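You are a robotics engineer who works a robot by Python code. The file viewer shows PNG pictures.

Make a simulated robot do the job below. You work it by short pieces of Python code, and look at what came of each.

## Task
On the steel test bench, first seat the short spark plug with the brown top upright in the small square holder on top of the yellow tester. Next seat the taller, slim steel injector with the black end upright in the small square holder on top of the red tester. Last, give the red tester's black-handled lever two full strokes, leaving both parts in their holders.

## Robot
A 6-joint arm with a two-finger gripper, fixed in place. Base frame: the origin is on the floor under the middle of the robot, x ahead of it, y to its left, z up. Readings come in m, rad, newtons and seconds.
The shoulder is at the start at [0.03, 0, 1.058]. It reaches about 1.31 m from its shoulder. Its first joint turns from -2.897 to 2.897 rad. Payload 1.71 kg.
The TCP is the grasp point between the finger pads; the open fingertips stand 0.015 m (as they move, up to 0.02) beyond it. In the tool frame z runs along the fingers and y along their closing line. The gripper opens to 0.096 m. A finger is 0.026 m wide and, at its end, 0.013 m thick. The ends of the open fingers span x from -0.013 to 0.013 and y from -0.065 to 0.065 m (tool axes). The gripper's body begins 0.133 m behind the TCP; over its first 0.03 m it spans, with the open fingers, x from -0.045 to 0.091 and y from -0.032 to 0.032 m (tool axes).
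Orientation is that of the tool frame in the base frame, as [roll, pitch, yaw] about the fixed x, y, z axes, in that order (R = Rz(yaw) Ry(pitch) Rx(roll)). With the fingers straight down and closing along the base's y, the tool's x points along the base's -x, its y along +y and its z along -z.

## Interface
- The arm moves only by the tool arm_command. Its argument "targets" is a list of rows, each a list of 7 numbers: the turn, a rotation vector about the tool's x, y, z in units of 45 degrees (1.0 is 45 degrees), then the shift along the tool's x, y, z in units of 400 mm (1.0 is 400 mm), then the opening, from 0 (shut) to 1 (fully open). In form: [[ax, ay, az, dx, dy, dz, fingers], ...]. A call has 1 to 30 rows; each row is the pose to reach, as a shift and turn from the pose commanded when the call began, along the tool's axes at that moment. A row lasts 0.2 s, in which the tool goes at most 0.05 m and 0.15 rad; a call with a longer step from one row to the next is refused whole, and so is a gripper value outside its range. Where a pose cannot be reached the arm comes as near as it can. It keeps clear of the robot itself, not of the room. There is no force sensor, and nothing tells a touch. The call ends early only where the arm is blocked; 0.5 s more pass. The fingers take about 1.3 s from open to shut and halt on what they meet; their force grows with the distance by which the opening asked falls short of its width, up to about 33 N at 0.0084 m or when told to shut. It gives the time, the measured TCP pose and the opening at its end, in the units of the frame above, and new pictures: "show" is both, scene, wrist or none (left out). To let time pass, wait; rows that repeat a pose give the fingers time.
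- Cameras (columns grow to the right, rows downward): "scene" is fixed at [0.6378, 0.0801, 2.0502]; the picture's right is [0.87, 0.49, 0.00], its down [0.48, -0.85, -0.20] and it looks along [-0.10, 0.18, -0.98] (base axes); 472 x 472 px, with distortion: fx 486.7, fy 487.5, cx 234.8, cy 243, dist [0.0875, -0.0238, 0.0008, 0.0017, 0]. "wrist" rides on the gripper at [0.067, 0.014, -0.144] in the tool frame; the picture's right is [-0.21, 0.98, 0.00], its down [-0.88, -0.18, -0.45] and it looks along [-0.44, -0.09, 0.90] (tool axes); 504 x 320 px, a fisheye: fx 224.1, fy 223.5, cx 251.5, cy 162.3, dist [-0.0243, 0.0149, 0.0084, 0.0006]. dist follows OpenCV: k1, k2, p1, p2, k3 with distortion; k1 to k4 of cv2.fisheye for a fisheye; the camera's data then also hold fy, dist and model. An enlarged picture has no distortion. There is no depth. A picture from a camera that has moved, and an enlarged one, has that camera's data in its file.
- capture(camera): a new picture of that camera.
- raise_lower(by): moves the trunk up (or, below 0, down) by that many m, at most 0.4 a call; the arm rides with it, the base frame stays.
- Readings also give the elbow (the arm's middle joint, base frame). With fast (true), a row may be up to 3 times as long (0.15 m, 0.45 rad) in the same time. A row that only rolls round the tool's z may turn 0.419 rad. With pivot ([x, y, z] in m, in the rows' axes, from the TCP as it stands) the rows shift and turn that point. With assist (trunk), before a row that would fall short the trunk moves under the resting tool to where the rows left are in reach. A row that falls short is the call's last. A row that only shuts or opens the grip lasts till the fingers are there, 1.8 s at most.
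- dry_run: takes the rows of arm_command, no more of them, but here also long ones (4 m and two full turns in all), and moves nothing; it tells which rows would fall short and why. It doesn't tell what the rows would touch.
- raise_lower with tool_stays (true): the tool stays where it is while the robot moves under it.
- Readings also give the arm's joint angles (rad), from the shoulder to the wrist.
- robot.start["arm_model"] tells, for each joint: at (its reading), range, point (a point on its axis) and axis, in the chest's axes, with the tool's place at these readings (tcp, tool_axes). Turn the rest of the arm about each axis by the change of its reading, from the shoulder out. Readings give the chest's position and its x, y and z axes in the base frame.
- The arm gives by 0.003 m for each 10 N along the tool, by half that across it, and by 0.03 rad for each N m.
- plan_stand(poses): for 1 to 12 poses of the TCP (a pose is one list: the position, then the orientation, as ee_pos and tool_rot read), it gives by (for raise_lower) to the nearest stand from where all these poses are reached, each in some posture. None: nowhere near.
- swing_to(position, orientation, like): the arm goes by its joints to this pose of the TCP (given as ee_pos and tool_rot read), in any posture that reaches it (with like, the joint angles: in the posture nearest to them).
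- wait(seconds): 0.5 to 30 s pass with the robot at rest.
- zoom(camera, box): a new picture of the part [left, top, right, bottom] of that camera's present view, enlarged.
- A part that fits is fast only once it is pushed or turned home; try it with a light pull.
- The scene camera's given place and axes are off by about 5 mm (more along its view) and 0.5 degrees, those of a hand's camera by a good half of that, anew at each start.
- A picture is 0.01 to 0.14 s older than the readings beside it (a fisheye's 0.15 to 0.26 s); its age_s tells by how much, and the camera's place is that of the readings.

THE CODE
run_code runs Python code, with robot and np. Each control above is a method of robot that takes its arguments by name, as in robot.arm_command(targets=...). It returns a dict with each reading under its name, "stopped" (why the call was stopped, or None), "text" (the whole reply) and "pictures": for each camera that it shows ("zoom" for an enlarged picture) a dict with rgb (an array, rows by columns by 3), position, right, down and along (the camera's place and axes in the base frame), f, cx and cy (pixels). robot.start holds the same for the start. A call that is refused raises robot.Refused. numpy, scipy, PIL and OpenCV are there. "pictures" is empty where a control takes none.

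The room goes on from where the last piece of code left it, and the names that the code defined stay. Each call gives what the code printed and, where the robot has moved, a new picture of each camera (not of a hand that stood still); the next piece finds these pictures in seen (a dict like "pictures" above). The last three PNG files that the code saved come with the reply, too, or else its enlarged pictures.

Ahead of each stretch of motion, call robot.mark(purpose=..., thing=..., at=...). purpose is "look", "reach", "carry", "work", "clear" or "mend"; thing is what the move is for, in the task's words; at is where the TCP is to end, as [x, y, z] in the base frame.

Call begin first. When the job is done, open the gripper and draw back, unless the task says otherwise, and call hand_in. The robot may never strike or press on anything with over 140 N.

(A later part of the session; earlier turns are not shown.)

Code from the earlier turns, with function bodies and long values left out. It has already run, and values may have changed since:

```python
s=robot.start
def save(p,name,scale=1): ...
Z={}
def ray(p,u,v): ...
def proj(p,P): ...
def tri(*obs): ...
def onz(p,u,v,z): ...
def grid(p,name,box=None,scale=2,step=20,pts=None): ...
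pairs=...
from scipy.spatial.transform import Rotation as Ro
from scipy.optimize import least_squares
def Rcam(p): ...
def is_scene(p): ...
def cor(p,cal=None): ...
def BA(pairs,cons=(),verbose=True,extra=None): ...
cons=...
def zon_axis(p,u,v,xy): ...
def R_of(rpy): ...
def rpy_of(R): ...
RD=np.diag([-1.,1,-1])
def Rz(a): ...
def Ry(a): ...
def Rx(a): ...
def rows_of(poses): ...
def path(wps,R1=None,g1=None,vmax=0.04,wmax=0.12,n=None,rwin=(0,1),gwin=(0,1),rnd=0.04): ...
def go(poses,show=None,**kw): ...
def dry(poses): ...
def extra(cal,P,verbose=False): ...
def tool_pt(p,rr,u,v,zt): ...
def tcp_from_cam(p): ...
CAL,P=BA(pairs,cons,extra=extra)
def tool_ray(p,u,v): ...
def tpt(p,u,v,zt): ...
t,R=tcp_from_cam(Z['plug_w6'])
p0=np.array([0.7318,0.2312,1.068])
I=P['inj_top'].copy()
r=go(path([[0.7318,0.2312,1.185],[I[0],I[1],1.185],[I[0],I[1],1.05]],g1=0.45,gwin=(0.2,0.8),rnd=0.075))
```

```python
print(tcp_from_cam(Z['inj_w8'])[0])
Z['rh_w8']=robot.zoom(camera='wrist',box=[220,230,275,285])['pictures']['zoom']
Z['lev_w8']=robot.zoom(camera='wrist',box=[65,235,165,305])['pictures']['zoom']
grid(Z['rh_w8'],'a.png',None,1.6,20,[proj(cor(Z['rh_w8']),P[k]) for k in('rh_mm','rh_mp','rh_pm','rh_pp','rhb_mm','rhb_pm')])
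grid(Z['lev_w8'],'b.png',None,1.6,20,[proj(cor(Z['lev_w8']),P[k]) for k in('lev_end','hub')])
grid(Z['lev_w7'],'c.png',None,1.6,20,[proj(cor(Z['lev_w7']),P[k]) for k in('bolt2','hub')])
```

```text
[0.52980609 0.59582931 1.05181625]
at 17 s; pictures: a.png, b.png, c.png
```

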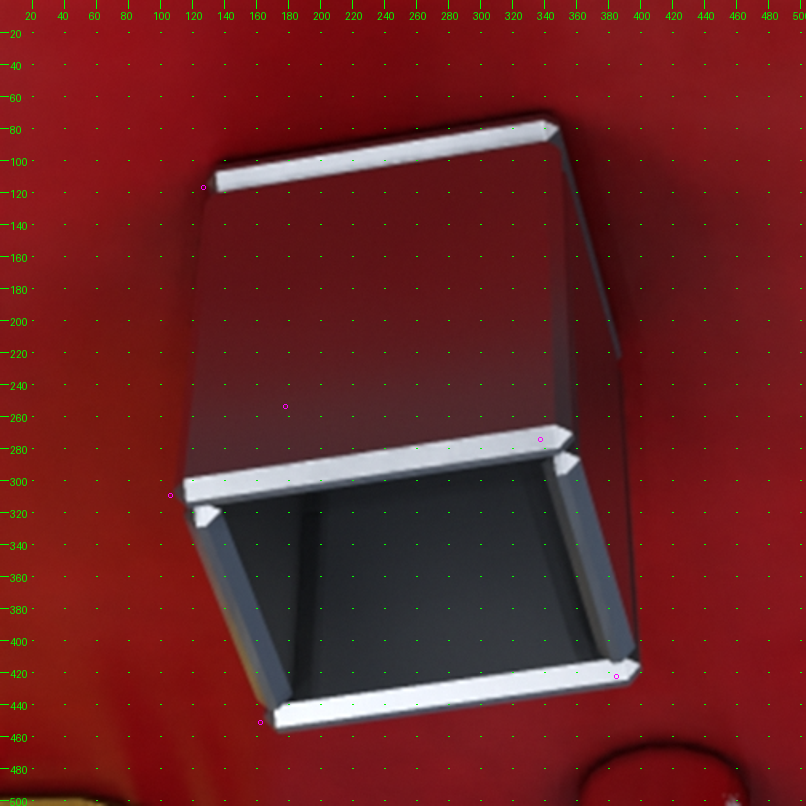

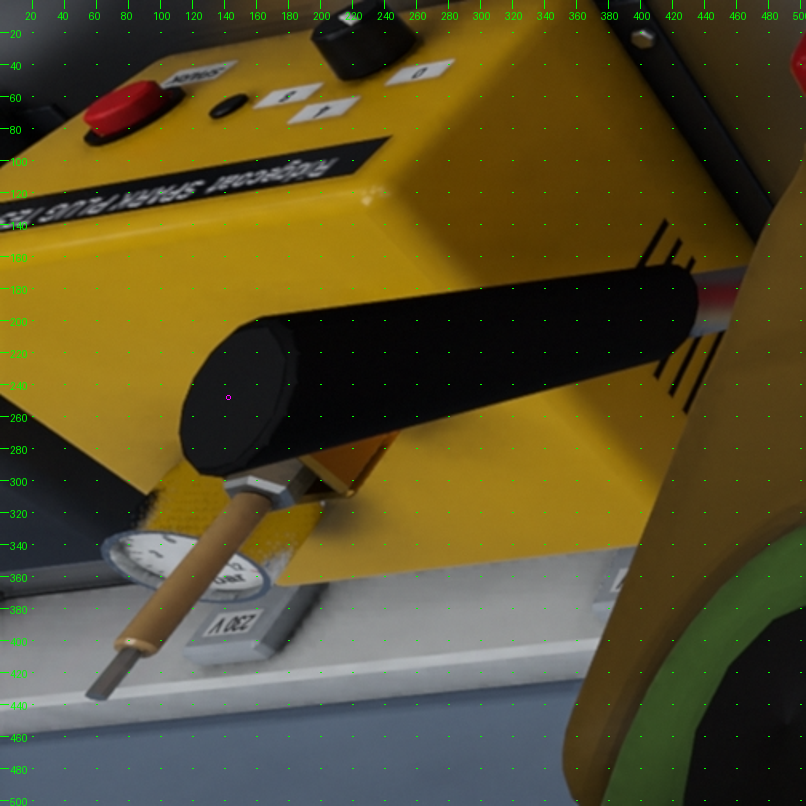

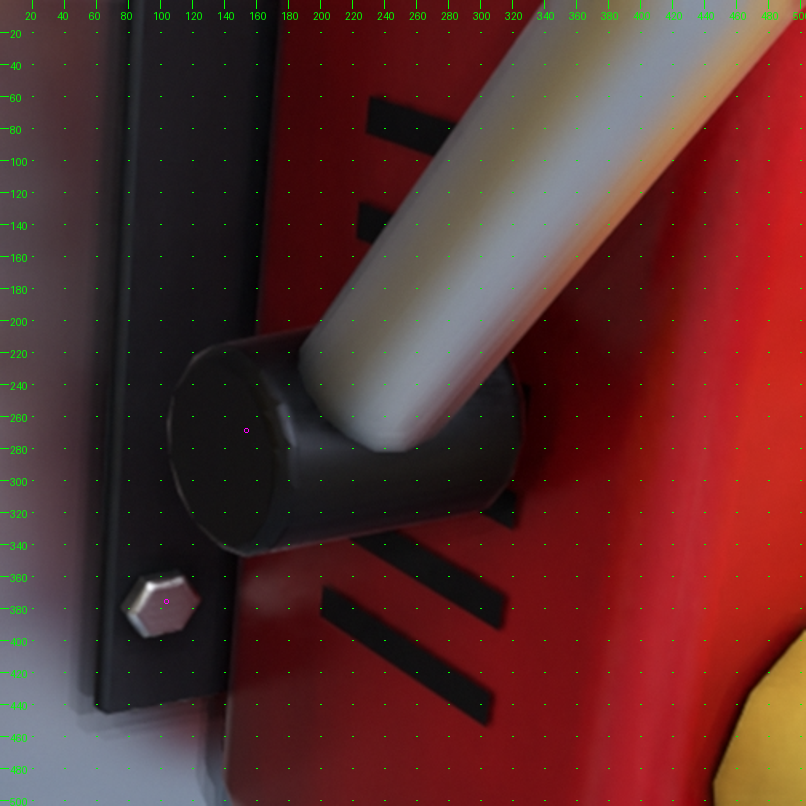

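```python
pairs['inj_top'].append(('inj_w8',281,315.5))
for k,uv in dict(rh_mm=(113,306),rh_mp=(352,272),rh_pm=(168,449),rh_pp=(395,416),rhb_mm=(132,113)).items(): pairs[k].append(('rh_w8',*uv,3))
pairs['lev_end'].append(('lev_w8',146,250,2))
pairs['hub']=[('lev_s',335,335,2.5),('lev_w',36,311,2.5),('lev_w7',139,280,2.5)]
pairs['bolt2'].append(('lev_w7',103,379,2))
for k,uv in dict(yh_mm=(136,209),yh_mp=(338,168),yh_pm=(181,379),yh_pp=(370,344)).items(): pairs[k].append(('plug_w7',*uv,2.5))
pairs['plug_seated']=[('plug_w7',258,445,2),('yh_s8',262.5,217),('lev_w8',60,432,2)]
VOFF={}
def vkey(p): return tuple(np.round(p['position'],4))
def corv(p,cal=None,voff=None):
    q=cor(p,cal);voff=VOFF if voff is None else voff
    o=voff.get(vkey(p))
    if o is not None:
        q['position']=q['position']+o[:3];R=Ro.from_rotvec(o[3:]).as_matrix()
        for k in('right','down','along'): q[k]=R@q[k]
    return q
def BA2(pairs,cons):
    names=list(pairs)
    X0=[tri(*[(cor(Z[o[0]]),o[1],o[2]) for o in pairs[k]])[0] for k in names]
    views=sorted({vkey(Z[o[0]]) for k in names for o in pairs[k] if not is_scene(Z[o[0]])})
    nv=len(views);sv=np.array([.0007]*3+[np.radians(.1)]*3)
    sig=np.array([.004,.004,.01]+[np.radians(.4)]*3+[.0025]*3+[np.radians(.25)]*3)
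    n0=12+6*nv
    def un(x): return x[:12]*sig,{v:x[12+6*i:18+6*i]*sv for i,v in enumerate(views)},dict(zip(names,x[n0:].reshape(-1,3)))
    def f(x):
        cal,vo,P=un(x);C={};r=list(x[:n0])
        for k in names:
            for o in pairs[k]:
                if o[0] not in C: C[o[0]]=corv(Z[o[0]],cal,vo)
                r+=list((proj(C[o[0]],P[k])-np.array(o[1:3]))/(o[3] if len(o)>3 else 1.5))
        for a,b,ax,sg in cons:
            for i in ax: r.append((P[a][i]-P[b][i])/sg)
        return np.array(r+list(extra(cal,P)))
    x0=np.concatenate([CAL/sig,np.zeros(6*nv),np.array(X0).ravel()])
    so=least_squares(f,x0,x_scale=np.concatenate([np.ones(n0),np.full(len(x0)-n0,.002)]),loss='soft_l1',f_scale=2,max_nfev=25)
    cal,vo,P=un(so.x);sd=np.sqrt(np.diag(np.linalg.inv(so.jac.T@so.jac)))
    print('cost',so.cost,'scene',np.round(cal[:3]*1e3,1),np.round(np.degrees(cal[3:6]),2),'wrist',np.round(cal[6:9]*1e3,1),np.round(np.degrees(cal[9:]),2))
    for v in views: print([float(a) for a in v],np.round(vo[v][:3]*1e3,1),np.round(np.degrees(vo[v][3:]),2))
    for i,k in enumerate(names): print(k,np.round(P[k],4),'sd',np.round(sd[n0+3*i:n0+3+3*i]*1e3,1),[float(np.round(np.linalg.norm(proj(corv(Z[o[0]],cal,vo),P[k])-np.array(o[1:3])),1)) for o in pairs[k]])
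    return cal,vo,P
tp2,Rt2=tcp_from_cam(Z['fL'])
CAL,VOFF,P=BA2(pairs,cons)
xy=P['inj_top'][:2]
for n,uv in [('sh',(233.5,192)),('hex top',(220,235)),('hex bot',(211,260)),('base',(194,310))]: print(n,zon_axis(Z['inj_s'],*uv,xy))
print('inj in tool',tpt(Z['inj_w8'],281,315.5,1.0513-P['inj_top'][2]))
```

```text
cost 19.298779250929712 scene [-3.8  0.4 14.2] [ 0.17 -0.16 -0.31] wrist [-0.4  0.8 -0.5] [-0.07 -0.19  0.3 ]
[0.3702, -0.0972, 1.4547] [-0.   0.1  0.1] [ 0.03  0.01 -0.01]
[0.4624, 0.6101, 1.1956] [-0.2 -0.2  0.1] [-0.05 -0.03  0.04]
[0.4816, -0.0607, 1.1428] [-0.  -0.3  0.1] [-0.    0.01 -0.02]
[0.6621, 0.244, 1.2129] [ 0.   0.9 -0.4] [0.01 0.   0.01]
[0.6628, 0.2441, 1.2603] [ 0.3 -0.3  0.3] [ 0.01 -0.   -0.07]
plug_top [ 0.5439 -0.0751  0.9674] sd [1.6 0.6 3.3] [0.3, 0.3, 0.1]
yh_mp [0.7164 0.2481 1.0352] sd [1.4 0.6 2.6] [0.3, 0.9, 0.1, 1.0, 0.9]
yh_pp [0.7504 0.2482 1.0353] sd [1.4 0.7 2.6] [0.7, 0.2, 0.6, 1.1]
yh_pm [0.7502 0.2124 1.0353] sd [1.4 0.7 2.6] [1.0, 0.9, 0.2, 1.9]
yh_mm [0.7161 0.2124 1.0349] sd [1.4 0.6 2.6] [1.3, 0.2, 0.9, 1.7, 0.2]
rh_mp [0.694  0.5693 1.0155] sd [1.5 0.9 2.6] [2.0, 1.1, 0.1, 2.8]
rh_pp [0.7324 0.5696 1.0154] sd [1.6 0.9 2.7] [1.4, 0.2, 0.8, 1.5]
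rh_pm [0.7323 0.5294 1.0155] sd [1.5 0.8 2.7] [0.2, 1.4, 0.3, 1.4]
rh_mm [0.6938 0.5297 1.0157] sd [1.5 0.8 2.6] [1.3, 0.5, 0.1, 0.9]
rhb_mm [0.6931 0.5298 0.9763] sd [1.5 0.8 2.7] [0.4, 2.8, 0.7, 1.8]
rhb_pm [0.7324 0.5298 0.9758] sd [1.6 1.  2.9] [1.0, 0.8, 0.1]
inj_top [0.5334 0.5995 1.0127] sd [1.4 0.8 2.7] [1.3, 0.6, 0.4]
lev_end [0.5946 0.3991 1.1033] sd [1.4 0.8 2.5] [1.7, 1.0, 1.3, 1.3]
bolt1 [0.6827 0.4204 0.8901] sd [1.6 1.2 3.2] [0.4, 0.4, 0.6, 0.5]
bolt2 [0.8426 0.4209 0.8901] sd [1.8 1.3 3.2] [0.4, 1.2, 1.8, 1.3]
ycyl [0.8325 0.4712 1.0706] sd [1.8 1.7 3.1] [0.0, 0.0]
hub [0.7941 0.4004 0.9392] sd [2.1 1.9 4.1] [2.8, 0.5, 0.7]
plug_sh [ 0.5439 -0.0751  0.956 ] sd [1.6 0.6 3.4] [0.2, 0.1, 0.1]
spot1 [ 0.5437 -0.0607  0.8821] sd [1.6 0.7 3.8] [0.4, 0.0, 0.2]
spot2 [ 0.5858 -0.0757  0.8821] sd [1.8 0.8 3.8] [0.6, 1.2, 1.3]
hexv [ 0.5334 -0.0709  0.9159] sd [1.6 0.7 3.9] [0.3, 0.2, 0.3]
plug_seated [0.7337 0.23   1.0919] sd [1.4 0.6 2.6] [1.1, 0.6, 3.0]
sh (np.float64(0.9969), np.float64(0.0003))
hex top (np.float64(0.9586), np.float64(0.0001))
hex bot (np.float64(0.9348), np.float64(0.0004))
base (np.float64(0.8844), np.float64(0.0006))
inj in tool [-3.41425032  4.19218845 38.5998877 ]
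at 17 s; pictures: none, as the robot has not moved
```

```python
G=np.array([0.5337,0.6002,0.985])
robot.mark(purpose='reach',thing='steel injector with the black end',at=list(map(float,G)))
ps=path([[G[0],G[1],1.03],G],g1=0.36,vmax=0.02,rnd=0.01)
ps.append((G,RD,0.0))
r=go(ps);r9=r
Z['inj_w9']=robot.zoom(camera='wrist',box=[202,100,302,200])['pictures']['zoom']
print(tcp_from_cam(Z['inj_w9'])[0])
grid(Z['inj_w9'],'a.png',None,1.7,20,[proj(cor(Z['inj_w9']),P[k]) for k in('inj_top',)])
Z['inj_s9']=robot.zoom(camera='scene',box=[270,90,350,170])['pictures']['zoom']
grid(Z['inj_s9'],'b.png',None,1.6,20)
```

```text
t 19.5 pos [0.5322, 0.6002, 0.9848] err mm [-1.5  0.  -0.2] rot err deg [0.02 0.06 0.03] grip 0.018 stopped None q [-0.892, 0.578, 0.0, 2.098, -0.012, 1.56, 0.892]
[0.53267389 0.59947589 0.98387087]
at 20 s; pictures: scene, wrist, a.png, b.png
```

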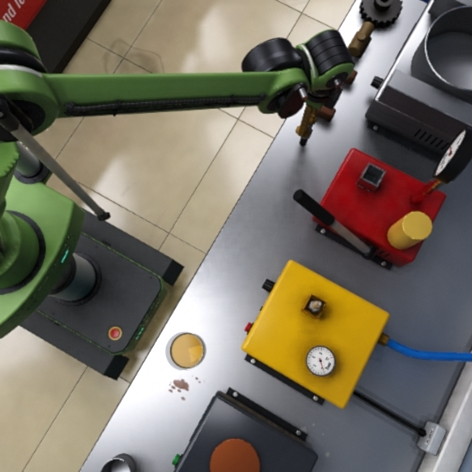

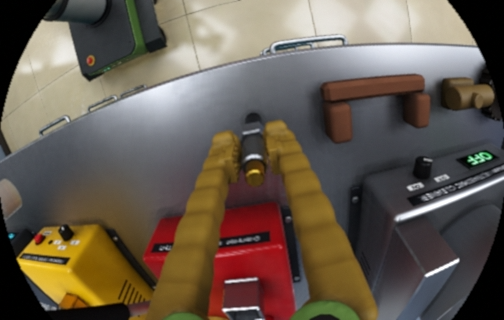

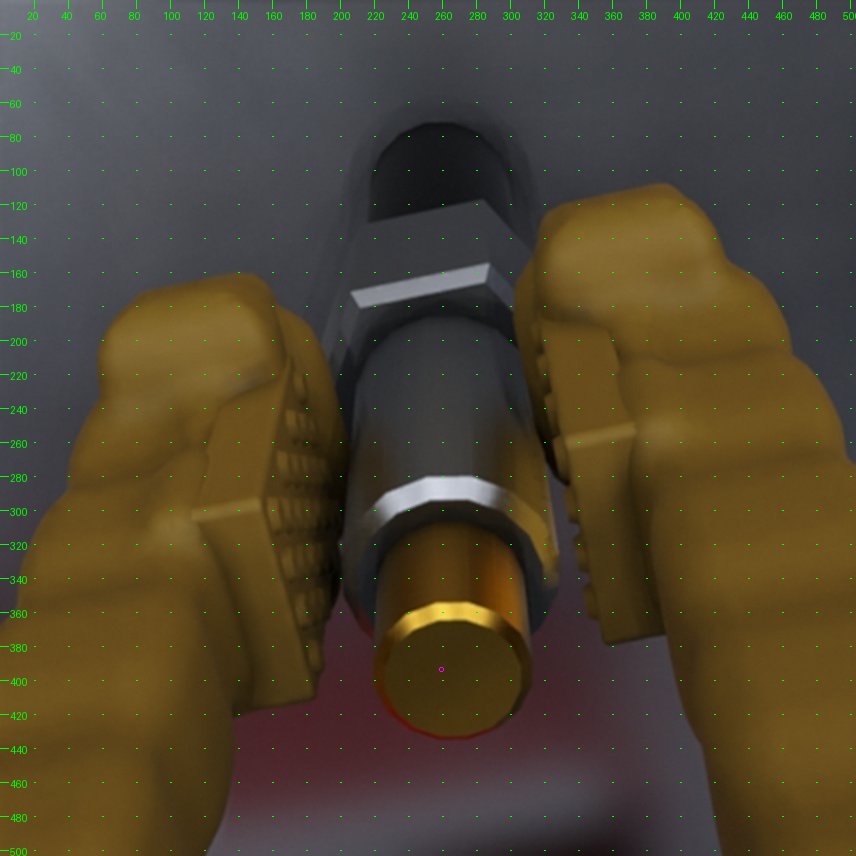

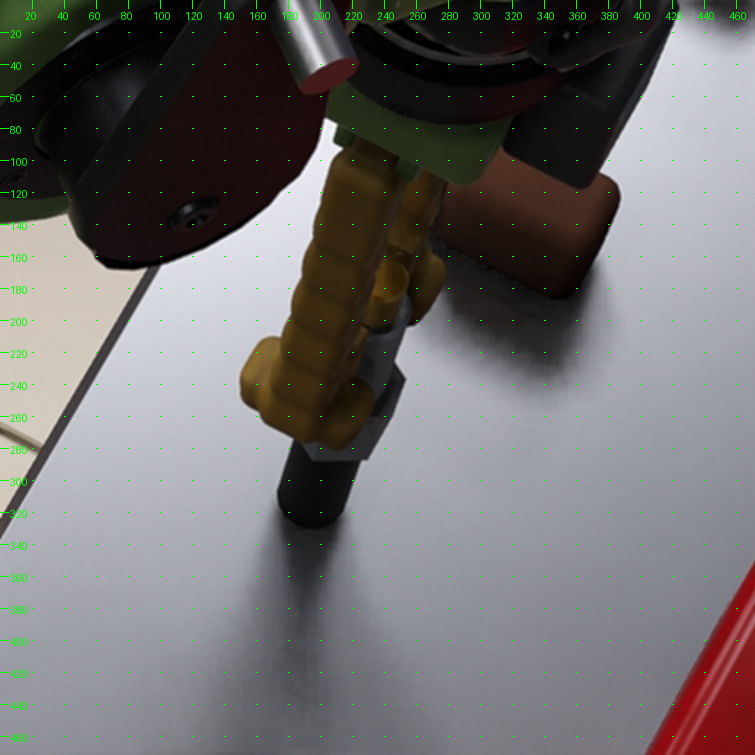

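```python
stem=onz(cor(Z['red_s']),357,183,0.976);print('stem',stem)
sc=s['pictures']['scene']
print('gauge centre z',zon_axis(sc,456,153,stem[:2]),'gauge top',zon_axis(sc,468,130,stem[:2]))
RH=np.mean([P[k] for k in('rh_mm','rh_mp','rh_pm','rh_pp')],axis=0);print(RH)
print('inj top in tool',tpt(Z['inj_w9'],266,396,0.9845-1.0127),'base',tpt(Z['inj_w9'],259.5,110,0.1025))
assert stem[0]>0.80
robot.mark(purpose='carry',thing='steel injector with the black end',at=[float(RH[0]),float(RH[1]),1.078])
r=go(path([[G[0],G[1],1.155],[RH[0],RH[1],1.155],[RH[0],RH[1],1.13]],rnd=0.06,vmax=0.035));r10=r
Z['inj_w10']=robot.zoom(camera='wrist',box=[202,80,302,190])['pictures']['zoom']
print(tcp_from_cam(Z['inj_w10'])[0])
grid(Z['inj_w10'],'a.png',None,1.8,20,[proj(cor(Z['inj_w10']),P[k]) for k in('rh_mm','rh_mp','rh_pm','rh_pp')])
Z['rh_s10']=robot.zoom(camera='scene',box=[332,122,412,202])['pictures']['zoom']
grid(Z['rh_s10'],'b.png',None,1.6,20)
```

```text
stem [0.8248 0.5613 0.976 ]
gauge centre z (np.float64(1.2066), np.float64(0.0198)) gauge top (np.float64(1.2767), np.float64(0.0352))
[0.71311871 0.54952002 1.01553419]
inj top in tool [ -1.65772101   0.77434058 -28.2       ] base [ -1.85682447   0.98855829 102.5       ]
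t 22.5 pos [0.7107, 0.5471, 1.1284] err mm [-2.4 -2.4 -1.6] rot err deg [0.02 0.06 0.03] grip 0.018 stopped None q [-0.693, 0.646, 0.0, 1.71, -0.01, 1.559, 0.693]
[0.7085829  0.54723337 1.12890568]
at 22 s; pictures: scene, wrist, a.png, b.png
```

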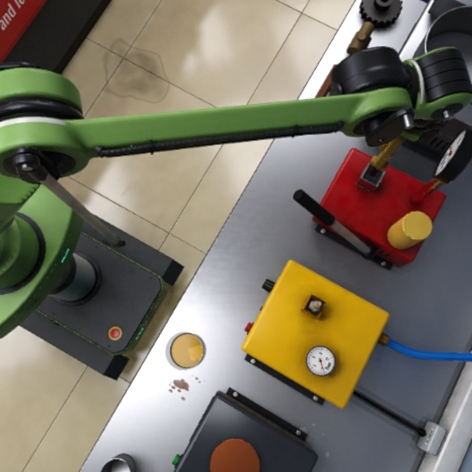

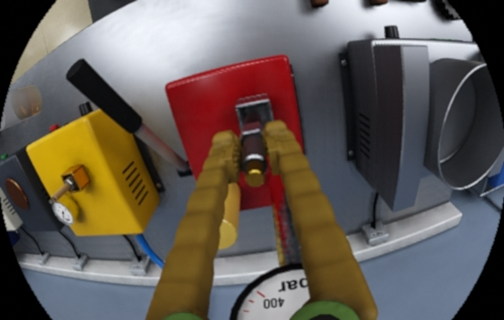

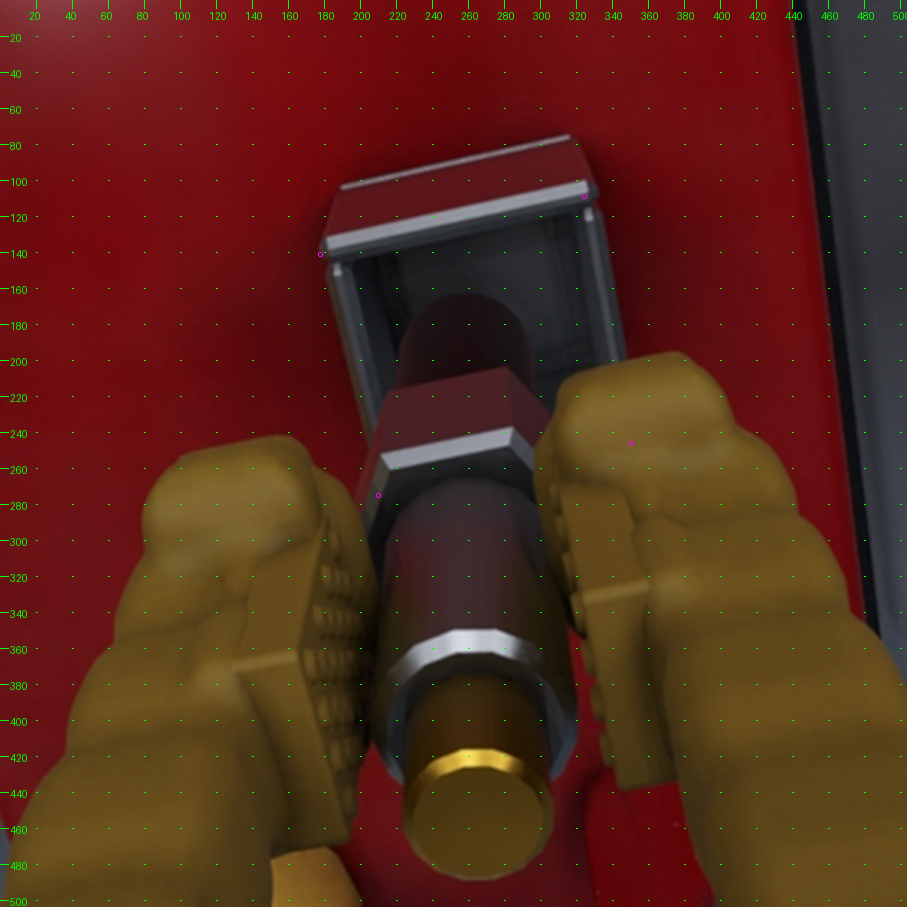

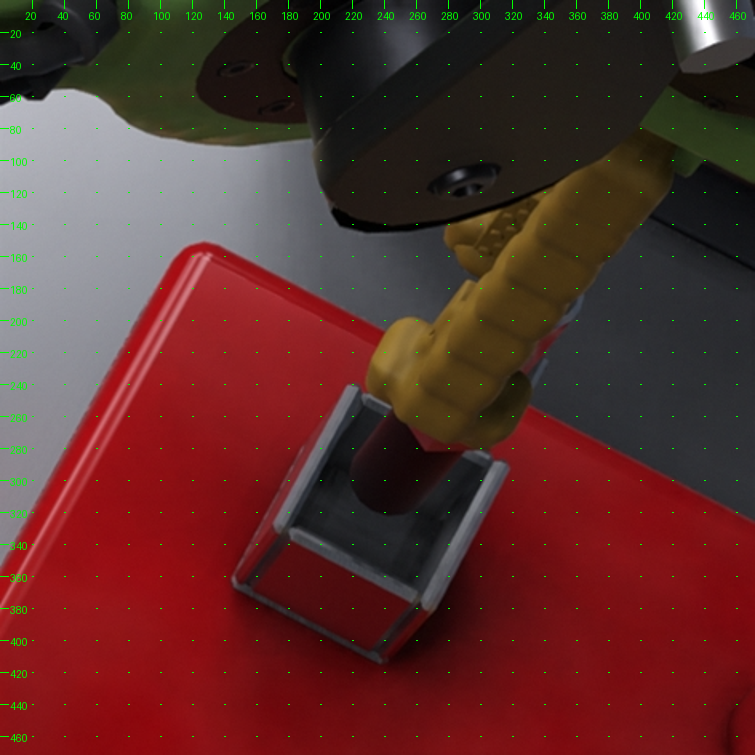

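```python
for zt in(0.111,0.113,0.115):
    a=tpt(Z['inj_w10'],180,137,zt);b=tpt(Z['inj_w10'],328,104,zt);print(zt,np.round(a,1),np.round(b,1),round(np.linalg.norm(a-b),1),'centre',np.round((a+b)/2-np.array([19.3,0,0]),1))
print('top',tpt(Z['inj_w10'],265.5,453,-0.0282),'base',tpt(Z['inj_w10'],258,197,0.1025))
print('scene base',onz(cor(Z['rh_s10']),243,298,1.1286-0.1025))
```

```text
0.111 [ 15.9 -16.4 111. ] [ 16.   23.1 111. ] 39.5 centre [ -3.4   3.4 111. ]
0.113 [ 15.5 -16.6 113. ] [ 15.6  23.2 113. ] 39.8 centre [ -3.8   3.3 113. ]
0.115 [ 15.1 -16.8 115. ] [ 15.2  23.3 115. ] 40.1 centre [ -4.2   3.2 115. ]
top [ -1.6665058    0.88040389 -28.2       ] base [ -1.86503615   0.74106365 102.5       ]
scene base [0.7097 0.5487 1.0261]
at 22 s; pictures: none, as the robot has not moved
```

```python
r=go(path([[0.7131,0.5497,1.10],[0.7131,0.5497,1.0755]],vmax=0.011,rnd=0.005));r11=r
Z['inj_w11']=robot.zoom(camera='wrist',box=[202,80,302,190])['pictures']['zoom']
print(tcp_from_cam(Z['inj_w11'])[0])
grid(Z['inj_w11'],'a.png',None,1.8,20,[proj(cor(Z['inj_w11']),P[k]) for k in('rh_mm','rh_mp','rh_pm','rh_pp')]+[(265.5,453)])
Z['rh_s11']=robot.zoom(camera='scene',box=[332,122,412,202])['pictures']['zoom']
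grid(Z['rh_s11'],'b.png',None,1.6,20)
```

```text
t 24.3 pos [0.7115, 0.5504, 1.0781] err mm [-1.6  0.7  2.6] rot err deg [ 0.02 -0.06  0.03] grip 0.018 stopped None q [-0.695, 0.674, 0.0, 1.805, -0.012, 1.557, 0.695]
[0.71228375 0.54912118 1.0786565 ]
at 24 s; pictures: scene, wrist, a.png, b.png
```

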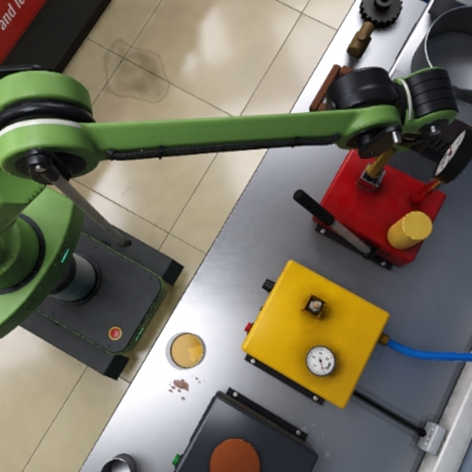

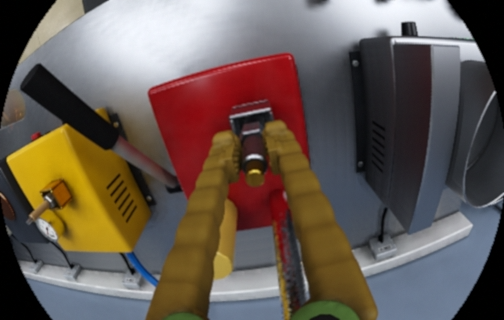

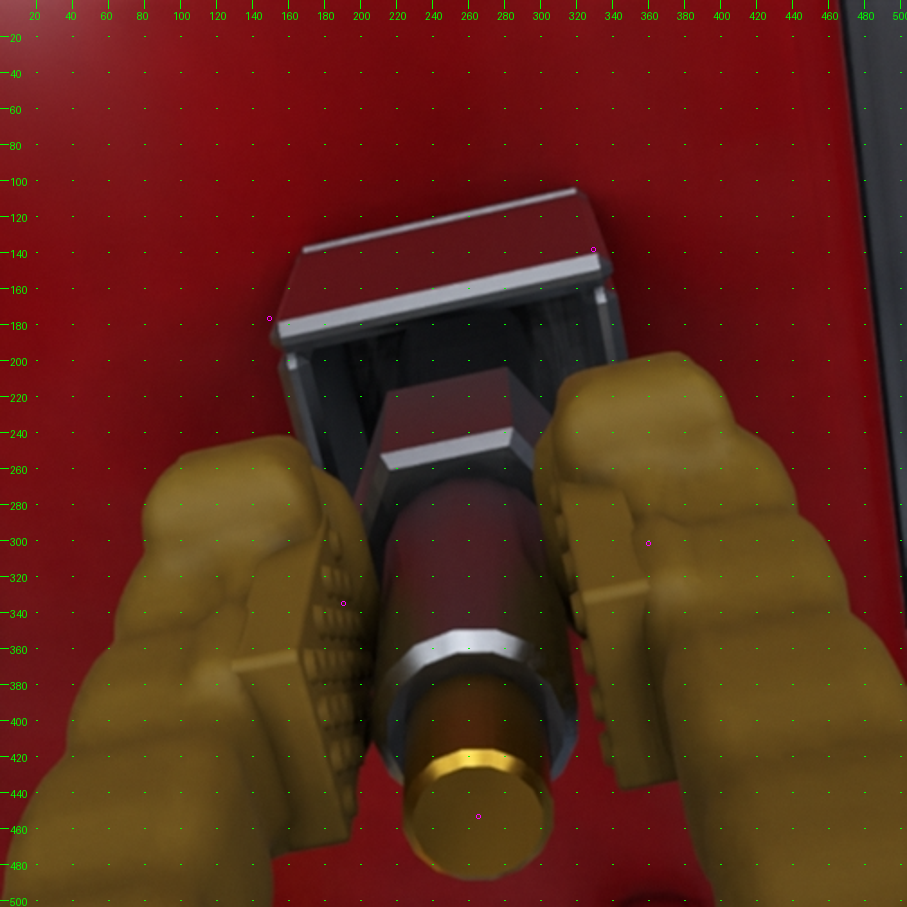

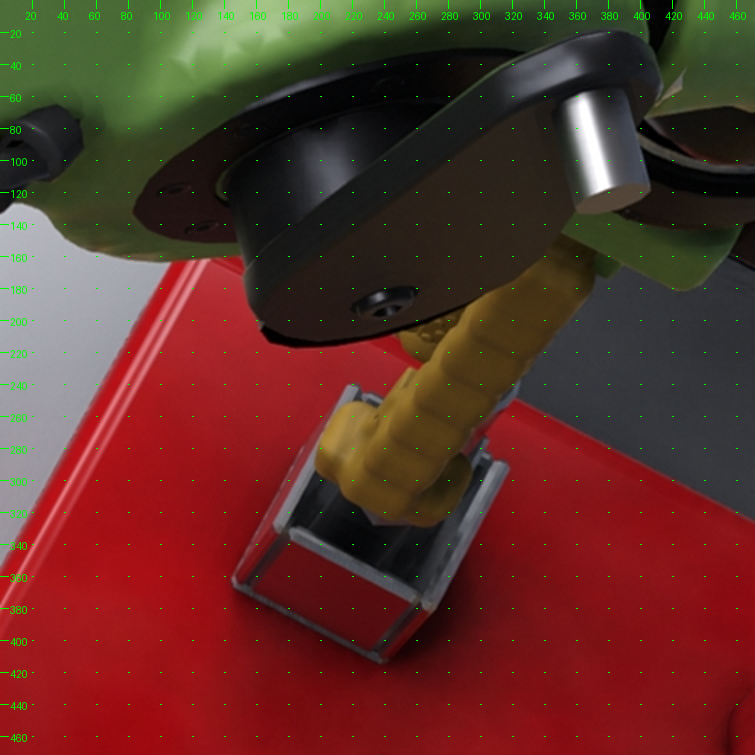

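```python
robot.mark(purpose='clear',thing='steel injector with the black end',at=[0.7131,0.5497,1.15])
p0=np.array([0.7131,0.5497,1.0783])
r=go([(p0,RD,0.165),(p0,RD,0.42)]);r12=r
Z['inj_w12']=robot.zoom(camera='wrist',box=[202,80,302,190])['pictures']['zoom']
grid(Z['inj_w12'],'a.png',None,1.5,20,[(265.5,453)])
Z['lev_w12']=robot.zoom(camera='wrist',box=[85,105,195,205])['pictures']['zoom']
grid(Z['lev_w12'],'b.png',None,1.8,20,[proj(cor(Z['lev_w12']),P[k]) for k in('lev_end','hub')])
grid(Z['lev_s'],'c.png',None,2,20,[proj(cor(Z['lev_s']),P[k]) for k in('lev_end','hub')])
```

```text
t 25.2 pos [0.7131, 0.5491, 1.0769] err mm [ 0.  -0.6 -1.4] rot err deg [0.02 0.06 0.03] grip 0.0405 stopped None q [-0.693, 0.674, 0.0, 1.805, -0.01, 1.559, 0.693]
at 25 s; pictures: scene, wrist, a.png, b.png, c.png
```

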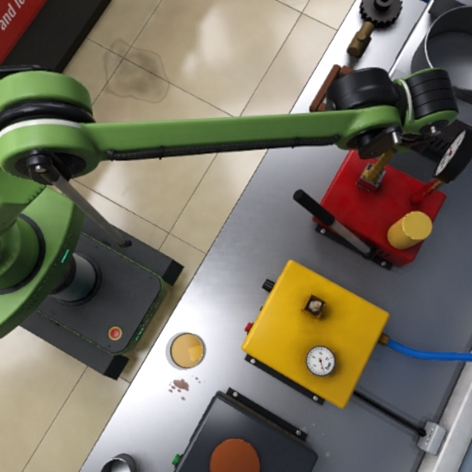

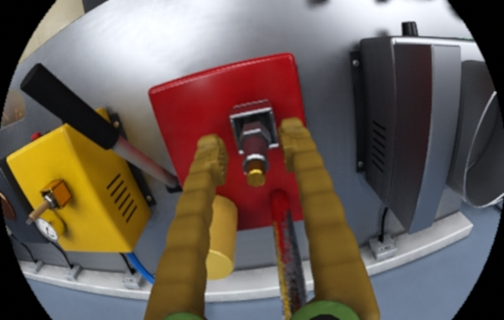

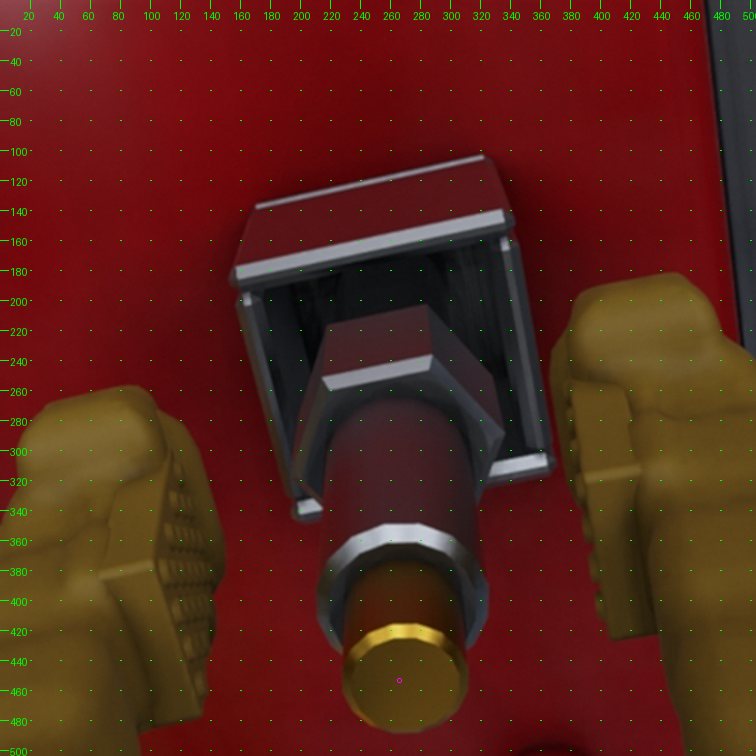

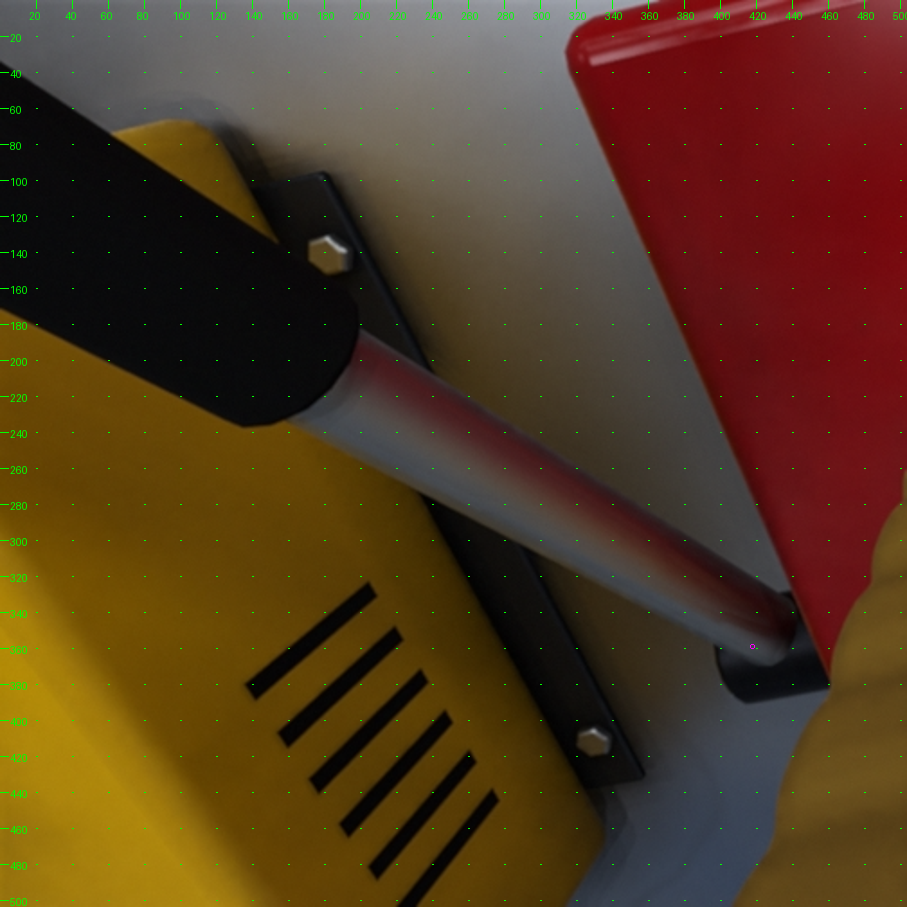

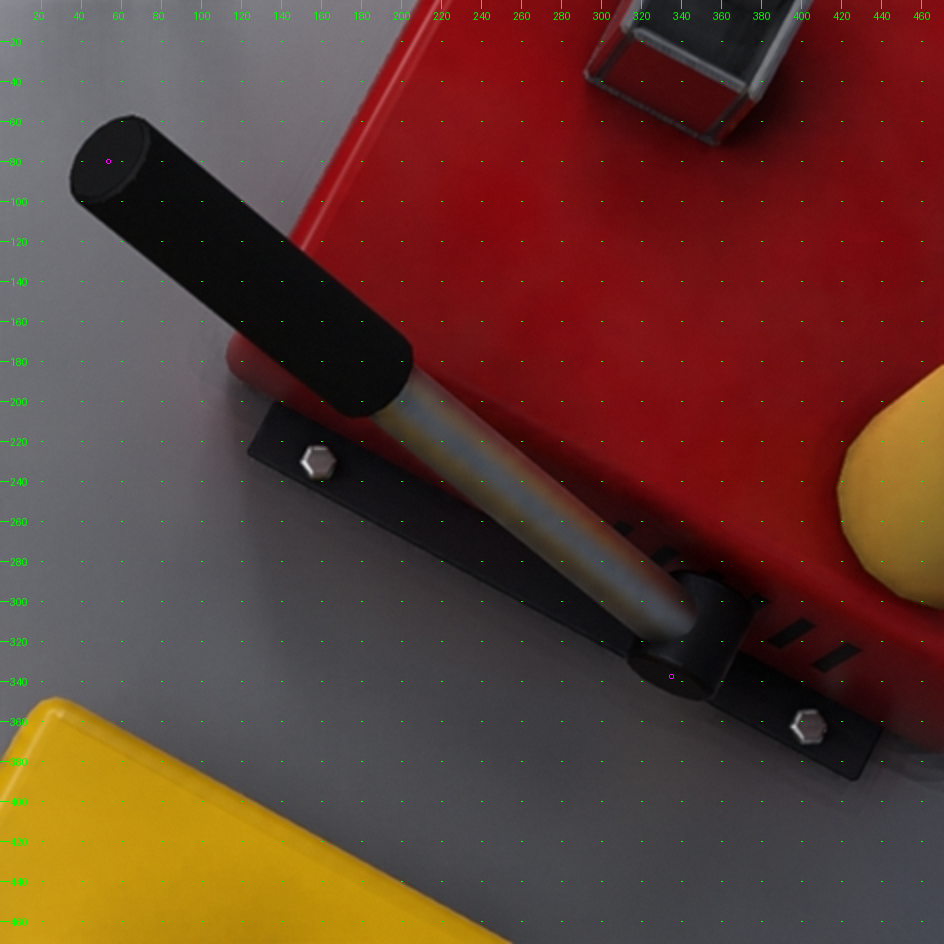

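```python
SIL=[('lev_s',0,[(76,62),(200,168),(42,101),(168,203)]),('lev_s',1,[(207,182),(345,293),(187,207),(322,317)]),
('lev_w12',0,[(0,34),(153,134),(0,171),(130,234)]),('lev_w12',1,[(200,183),(435,330),(162,234),(412,362)]),
('lev_w4',0,[(304,0),(204,202),(418,0),(280,213)]),('lev_w4',1,[(208,219),(112,399),(254,228),(146,404)]),
('lev_w7',1,[(338,0),(188,218),(497,0),(275,264)]),('lev_w8',0,[(163,197),(420,165),(190,283),(420,221)])]
RS=[(i,)+ray(corv(Z[k]),u,v) for k,i,l in SIL for u,v in l]
def f(x):
    A=np.array([0.595,x[0],x[1]]);B=np.array([0.794,x[2],x[3]]);u=(B-A)/np.linalg.norm(B-A)
    return [ (abs(np.dot(o-A,np.cross(u,d)))/np.linalg.norm(np.cross(u,d))-x[4+i])*1e3 for i,o,d in RS]
so=least_squares(f,[0.399,1.103,0.41,0.939,0.013,0.008]);print(np.round(so.x,4),np.round(so.fun,1))
HUB=np.array([0.794,0.0,0.9395])
TH0=np.degrees(np.arctan2(P['lev_end'][2]-HUB[2],HUB[0]-P['lev_end'][0]));LEN=np.hypot(P['lev_end'][2]-HUB[2],HUB[0]-P['lev_end'][0]);print(TH0,LEN)
RG=0.222;YG=0.4010
def lev_pose(th,g=0.0,tilt0=-10):
    t=np.radians(th)
    p=np.array([HUB[0]-RG*np.cos(t),YG,HUB[2]+RG*np.sin(t)])
    return p,Ry(-(tilt0+TH0-th))@RD,g
for th in(TH0,20,0): print(th,np.round(lev_pose(th)[0],4),np.round(lev_pose(th)[1][:,2],2))
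dry([(np.array([0.7131,0.5497,1.16]),RD,.5),(np.array([0.63,0.4,1.16]),lev_pose(TH0)[1],.5)]+[lev_pose(t) for t in(TH0,30,20,10,0,-8)])
```

```text
[0.4002 1.1025 0.4129 0.9412 0.0126 0.0086] [ 0.1 -0.9 -0.4 -0.2 -0.2  1.3 -0.7 -0.5  0.1  0.1  0.5  0.2 -0.3 -0.4
  0.3 -0.2  0.1  0.1  0.3  0.6 -0.2  1.  -0.4  0.4  0.6  0.2 -0.5 -0.3
  0.5 -0.4 -0.1 -0.4]
39.401836719889786 0.2580792679362952
39.401836719889786 [0.6225 0.401  1.0804] [-0.17  0.   -0.98]
20 [0.5854 0.401  1.0154] [ 0.16  0.   -0.99]
0 [0.572  0.401  0.9395] [ 0.49  0.   -0.87]
every row is in reach
at 25 s; pictures: scene, wrist
```

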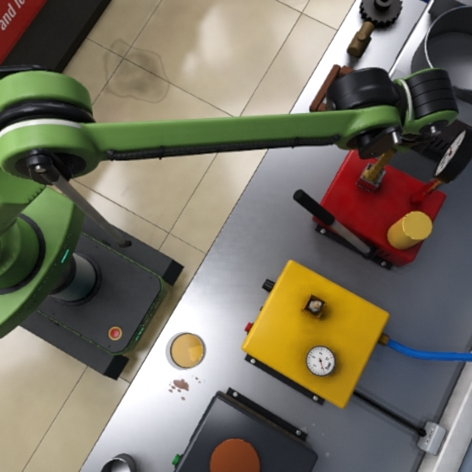

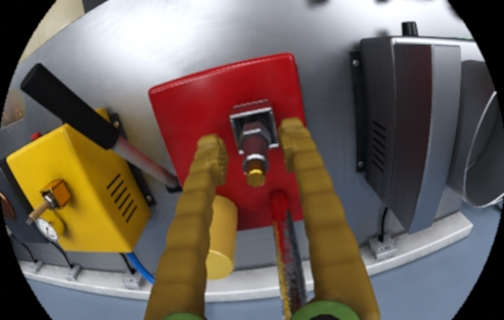

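```python
HUB=np.array([0.794,0.0,0.940]);YG=0.402
TH0=np.degrees(np.arctan2(1.103-HUB[2],HUB[0]-0.5946))
def lev_pose(th,g=0.0,tilt0=-10):
    t=np.radians(th)
    p=np.array([HUB[0]-RG*np.cos(t),YG,HUB[2]+RG*np.sin(t)])
    return p,Ry(-(tilt0+TH0-th))@Rz(3.3)@RD,g
pg,Rg,_=lev_pose(TH0)
u=np.array([0.595-0.794,0.4002-0.4129,1.1025-0.9412]);u/=np.linalg.norm(u);print('y.u',Rg[:,1]@u)
robot.mark(purpose='reach',thing="red tester's black-handled lever",at=list(map(float,pg)))
pre=pg-Rg[:,2]*0.085
r=go(path([[0.7131,0.5497,1.168],pre,pg],R1=Rg,g1=0.55,rwin=(0.2,0.8),gwin=(0.15,0.6),rnd=0.04,vmax=0.033));r13=r
Z['lev_w13']=robot.zoom(camera='wrist',box=[172,60,332,220])['pictures']['zoom']
print(tcp_from_cam(Z['lev_w13'])[0])
grid(Z['lev_w13'],'a.png',None,1.6,20,[proj(cor(Z['lev_w13']),q) for q in(P['lev_end'],pg)])
Z['g13']=robot.zoom(camera='scene',box=[412,115,472,190])['pictures']['zoom']
grid(Z['g13'],'b.png',None,1.4,0)
```

```text
y.u 0.0008367495050948887
t 28.0 pos [0.6211, 0.4027, 1.0814] err mm [-1.   0.7  0.9] rot err deg [-0.02 -0.24 -0.05] grip 0.053 stopped None q [-0.579, 0.428, 0.0, 1.953, 0.086, 1.7, 0.531]
[0.62143464 0.40158628 1.08088602]
at 28 s; pictures: scene, wrist, a.png, b.png
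```

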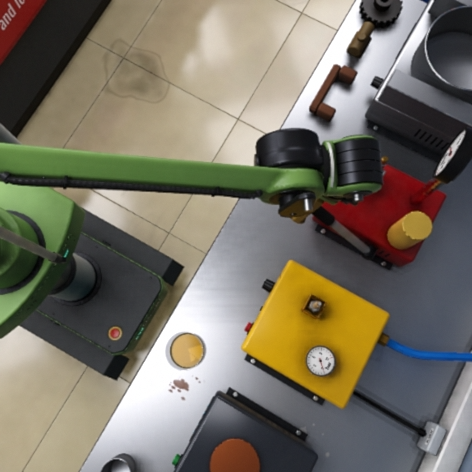

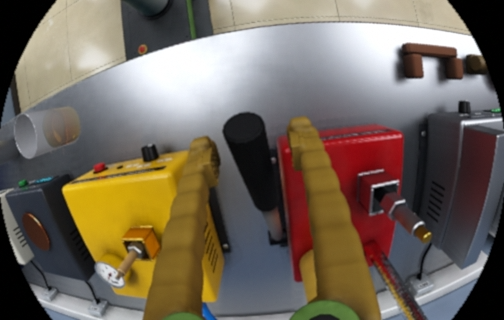

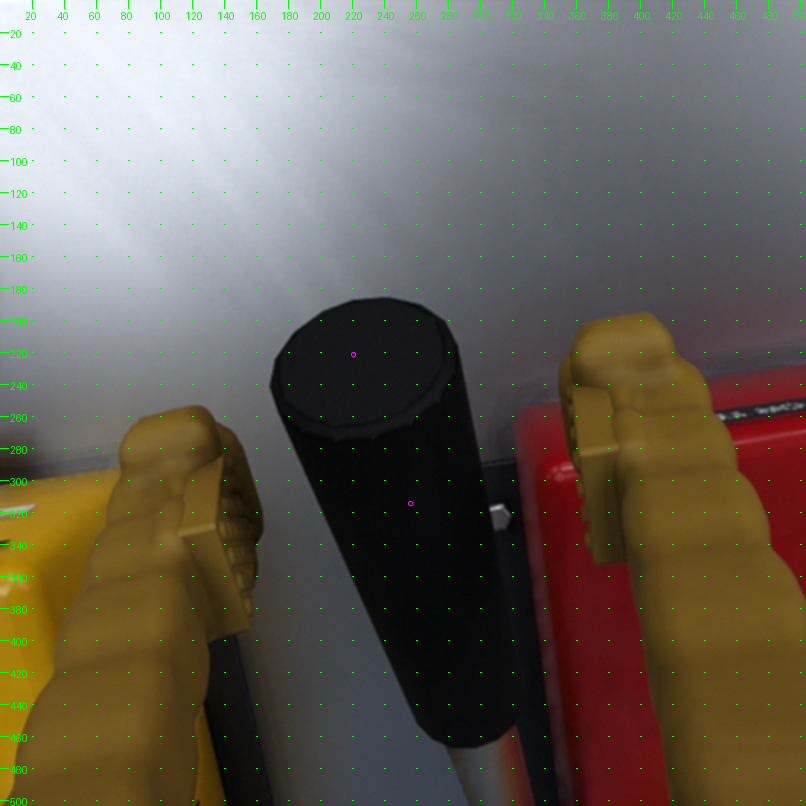

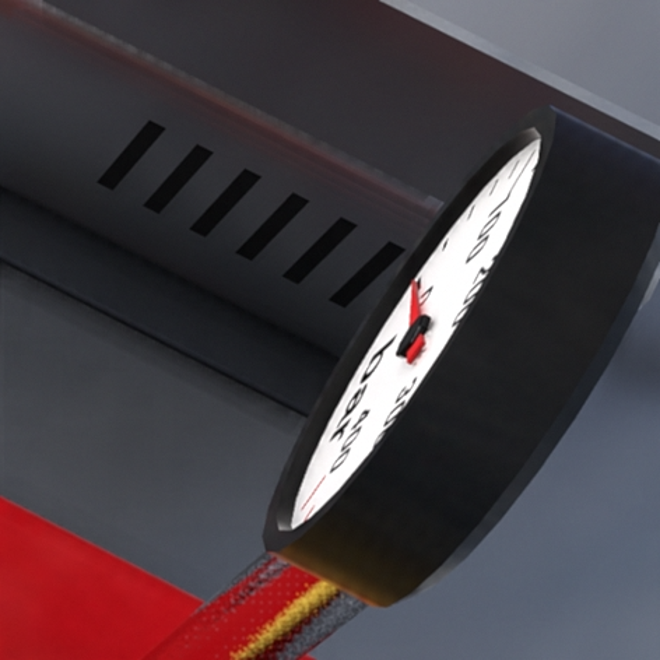

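```python
STATE={'th':TH0}
def arc(th1,step=4.0):
    th0=STATE['th'];n=1
    while True:
        t=(np.arange(n)+.5)/n;k=min(0.5,2.0/n);v=np.minimum(1,np.minimum(t,1-t)/k);u=np.cumsum(v)/v.sum()
        if np.max(v)/v.sum()*abs(th1-th0)<=step: break
        n+=1
    STATE['th']=th1
    return [lev_pose(th0+(th1-th0)*x) for x in u]
def report(r,tag):
    p=np.array(r['ee_pos']);Z[tag]=robot.zoom(camera='wrist',box=[172,60,332,220])['pictures']['zoom']
    p2=tcp_from_cam(Z[tag])[0];pm=(p+p2)/2
    th=np.degrees(np.arctan2(pm[2]-HUB[2],HUB[0]-pm[0]));rr=np.hypot(pm[2]-HUB[2],HUB[0]-pm[0])
    print('cmd th',round(STATE['th'],1),'meas th',round(th,2),'lag mm',round(np.radians(th-STATE['th'])*RG*1e3,1),'r',round(rr,4),'y',round(pm[1],4))
    grid(Z[tag],'a.png',None,1.4,20,[(225,226)])
    Z[tag+'g']=robot.zoom(camera='scene',box=[412,115,472,190])['pictures']['zoom']
    grid(Z[tag+'g'],'b.png',None,1.2,0)
r=go([lev_pose(TH0,0.0)])
Z['lev_w14']=robot.zoom(camera='wrist',box=[172,60,332,220])['pictures']['zoom']
grid(Z['lev_w14'],'c.png',None,1.4,20,[(225,226)])
robot.mark(purpose='work',thing="red tester's black-handled lever",at=list(map(float,lev_pose(5)[0])))
r=go(arc(TH0-22));report(r,'l15')
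```

```text
t 29.2 pos [0.6222, 0.4018, 1.0808] err mm [ 0.1 -0.2  0.3] rot err deg [ 0.03 -0.07 -0.17] grip 0.0232 stopped None q [-0.579, 0.428, 0.0, 1.955, 0.086, 1.703, 0.531]
t 31.4 pos [0.5837, 0.4016, 1.0072] err mm [ 1.7 -0.4  1.3] rot err deg [-0.06 -0.29 -0.15] grip 0.0232 stopped None q [-0.696, 0.312, 0.0, 2.199, -0.15, 1.396, 0.656]
cmd th 17.3 meas th 17.68 lag mm 1.6 r 0.2219 y 0.4015
at 31 s; pictures: scene, wrist, c.png, a.png, b.png
```

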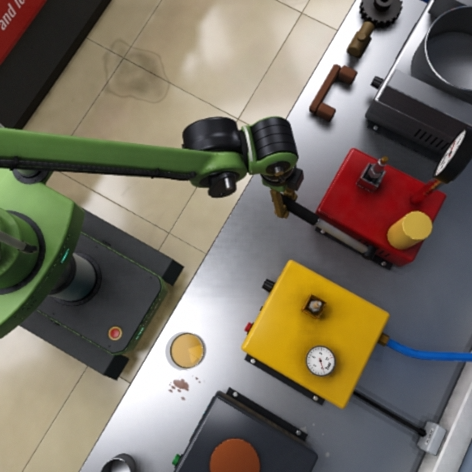

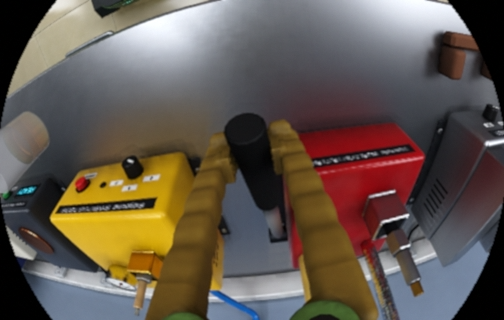

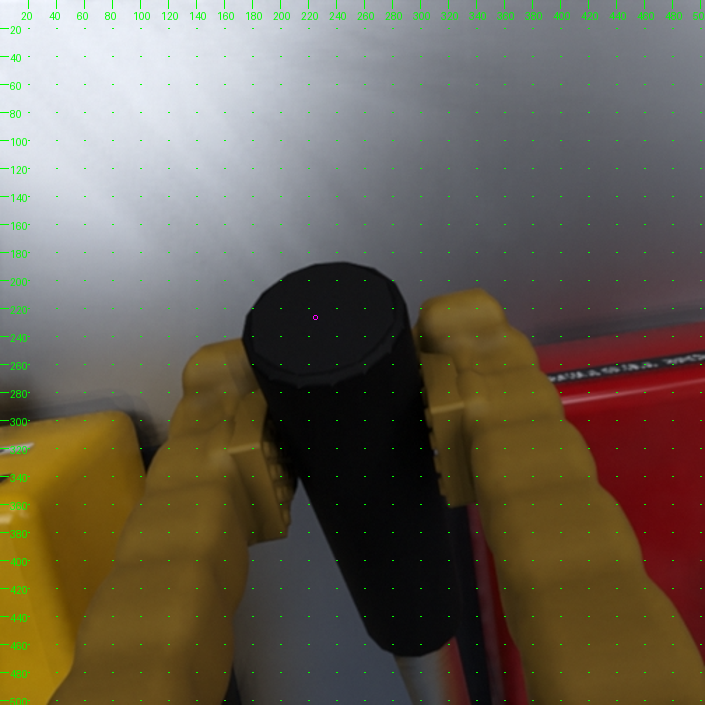

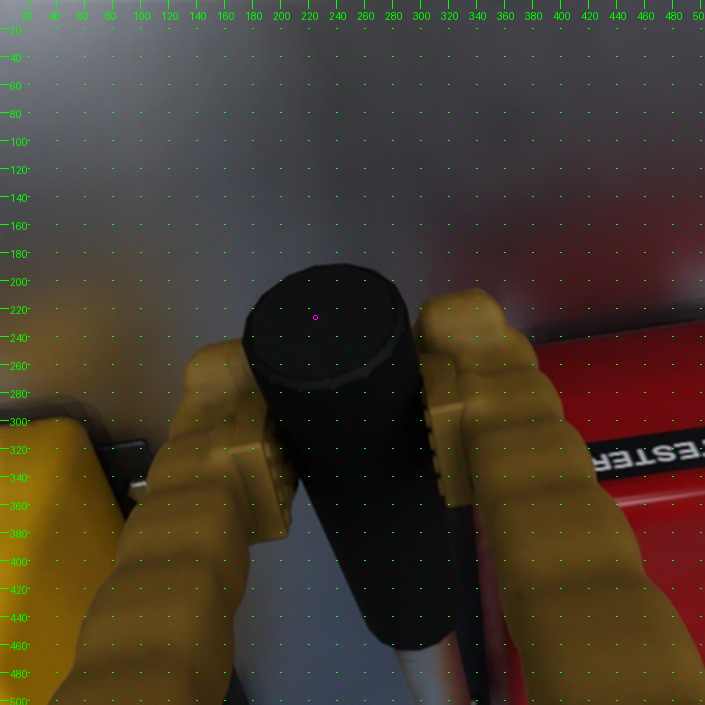

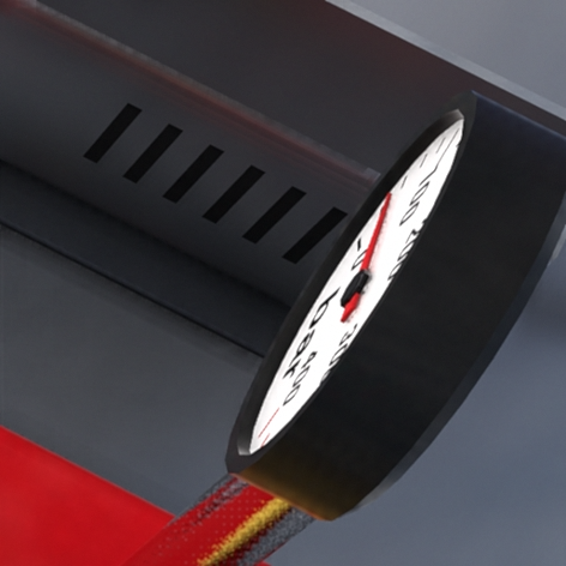

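```python
def lag(r):
    p=np.array(r['ee_pos']);th=np.degrees(np.arctan2(p[2]-HUB[2],HUB[0]-p[0]))
    return th,np.radians(th-STATE['th'])*RG*1e3
for i in range(4):
    r=go(arc(STATE['th']-4.5,step=2.5));th,lg=lag(r);print('  ->',round(STATE['th'],1),round(th,2),round(lg,1))
    if lg>4.2 or r['stopped']: break
report(r,'l16')
```

```text
t 32.4 pos [0.5801, 0.4017, 0.9931] err mm [ 2.6 -0.3  4.1] rot err deg [-0.08 -0.09 -0.22] grip 0.0232 stopped None q [-0.721, 0.311, 0.0, 2.257, -0.206, 1.344, 0.689]
  -> 12.8 13.94 4.6
cmd th 12.8 meas th 13.72 lag mm 3.7 r 0.2217 y 0.4015
at 32 s; pictures: scene, wrist, a.png, b.png
```

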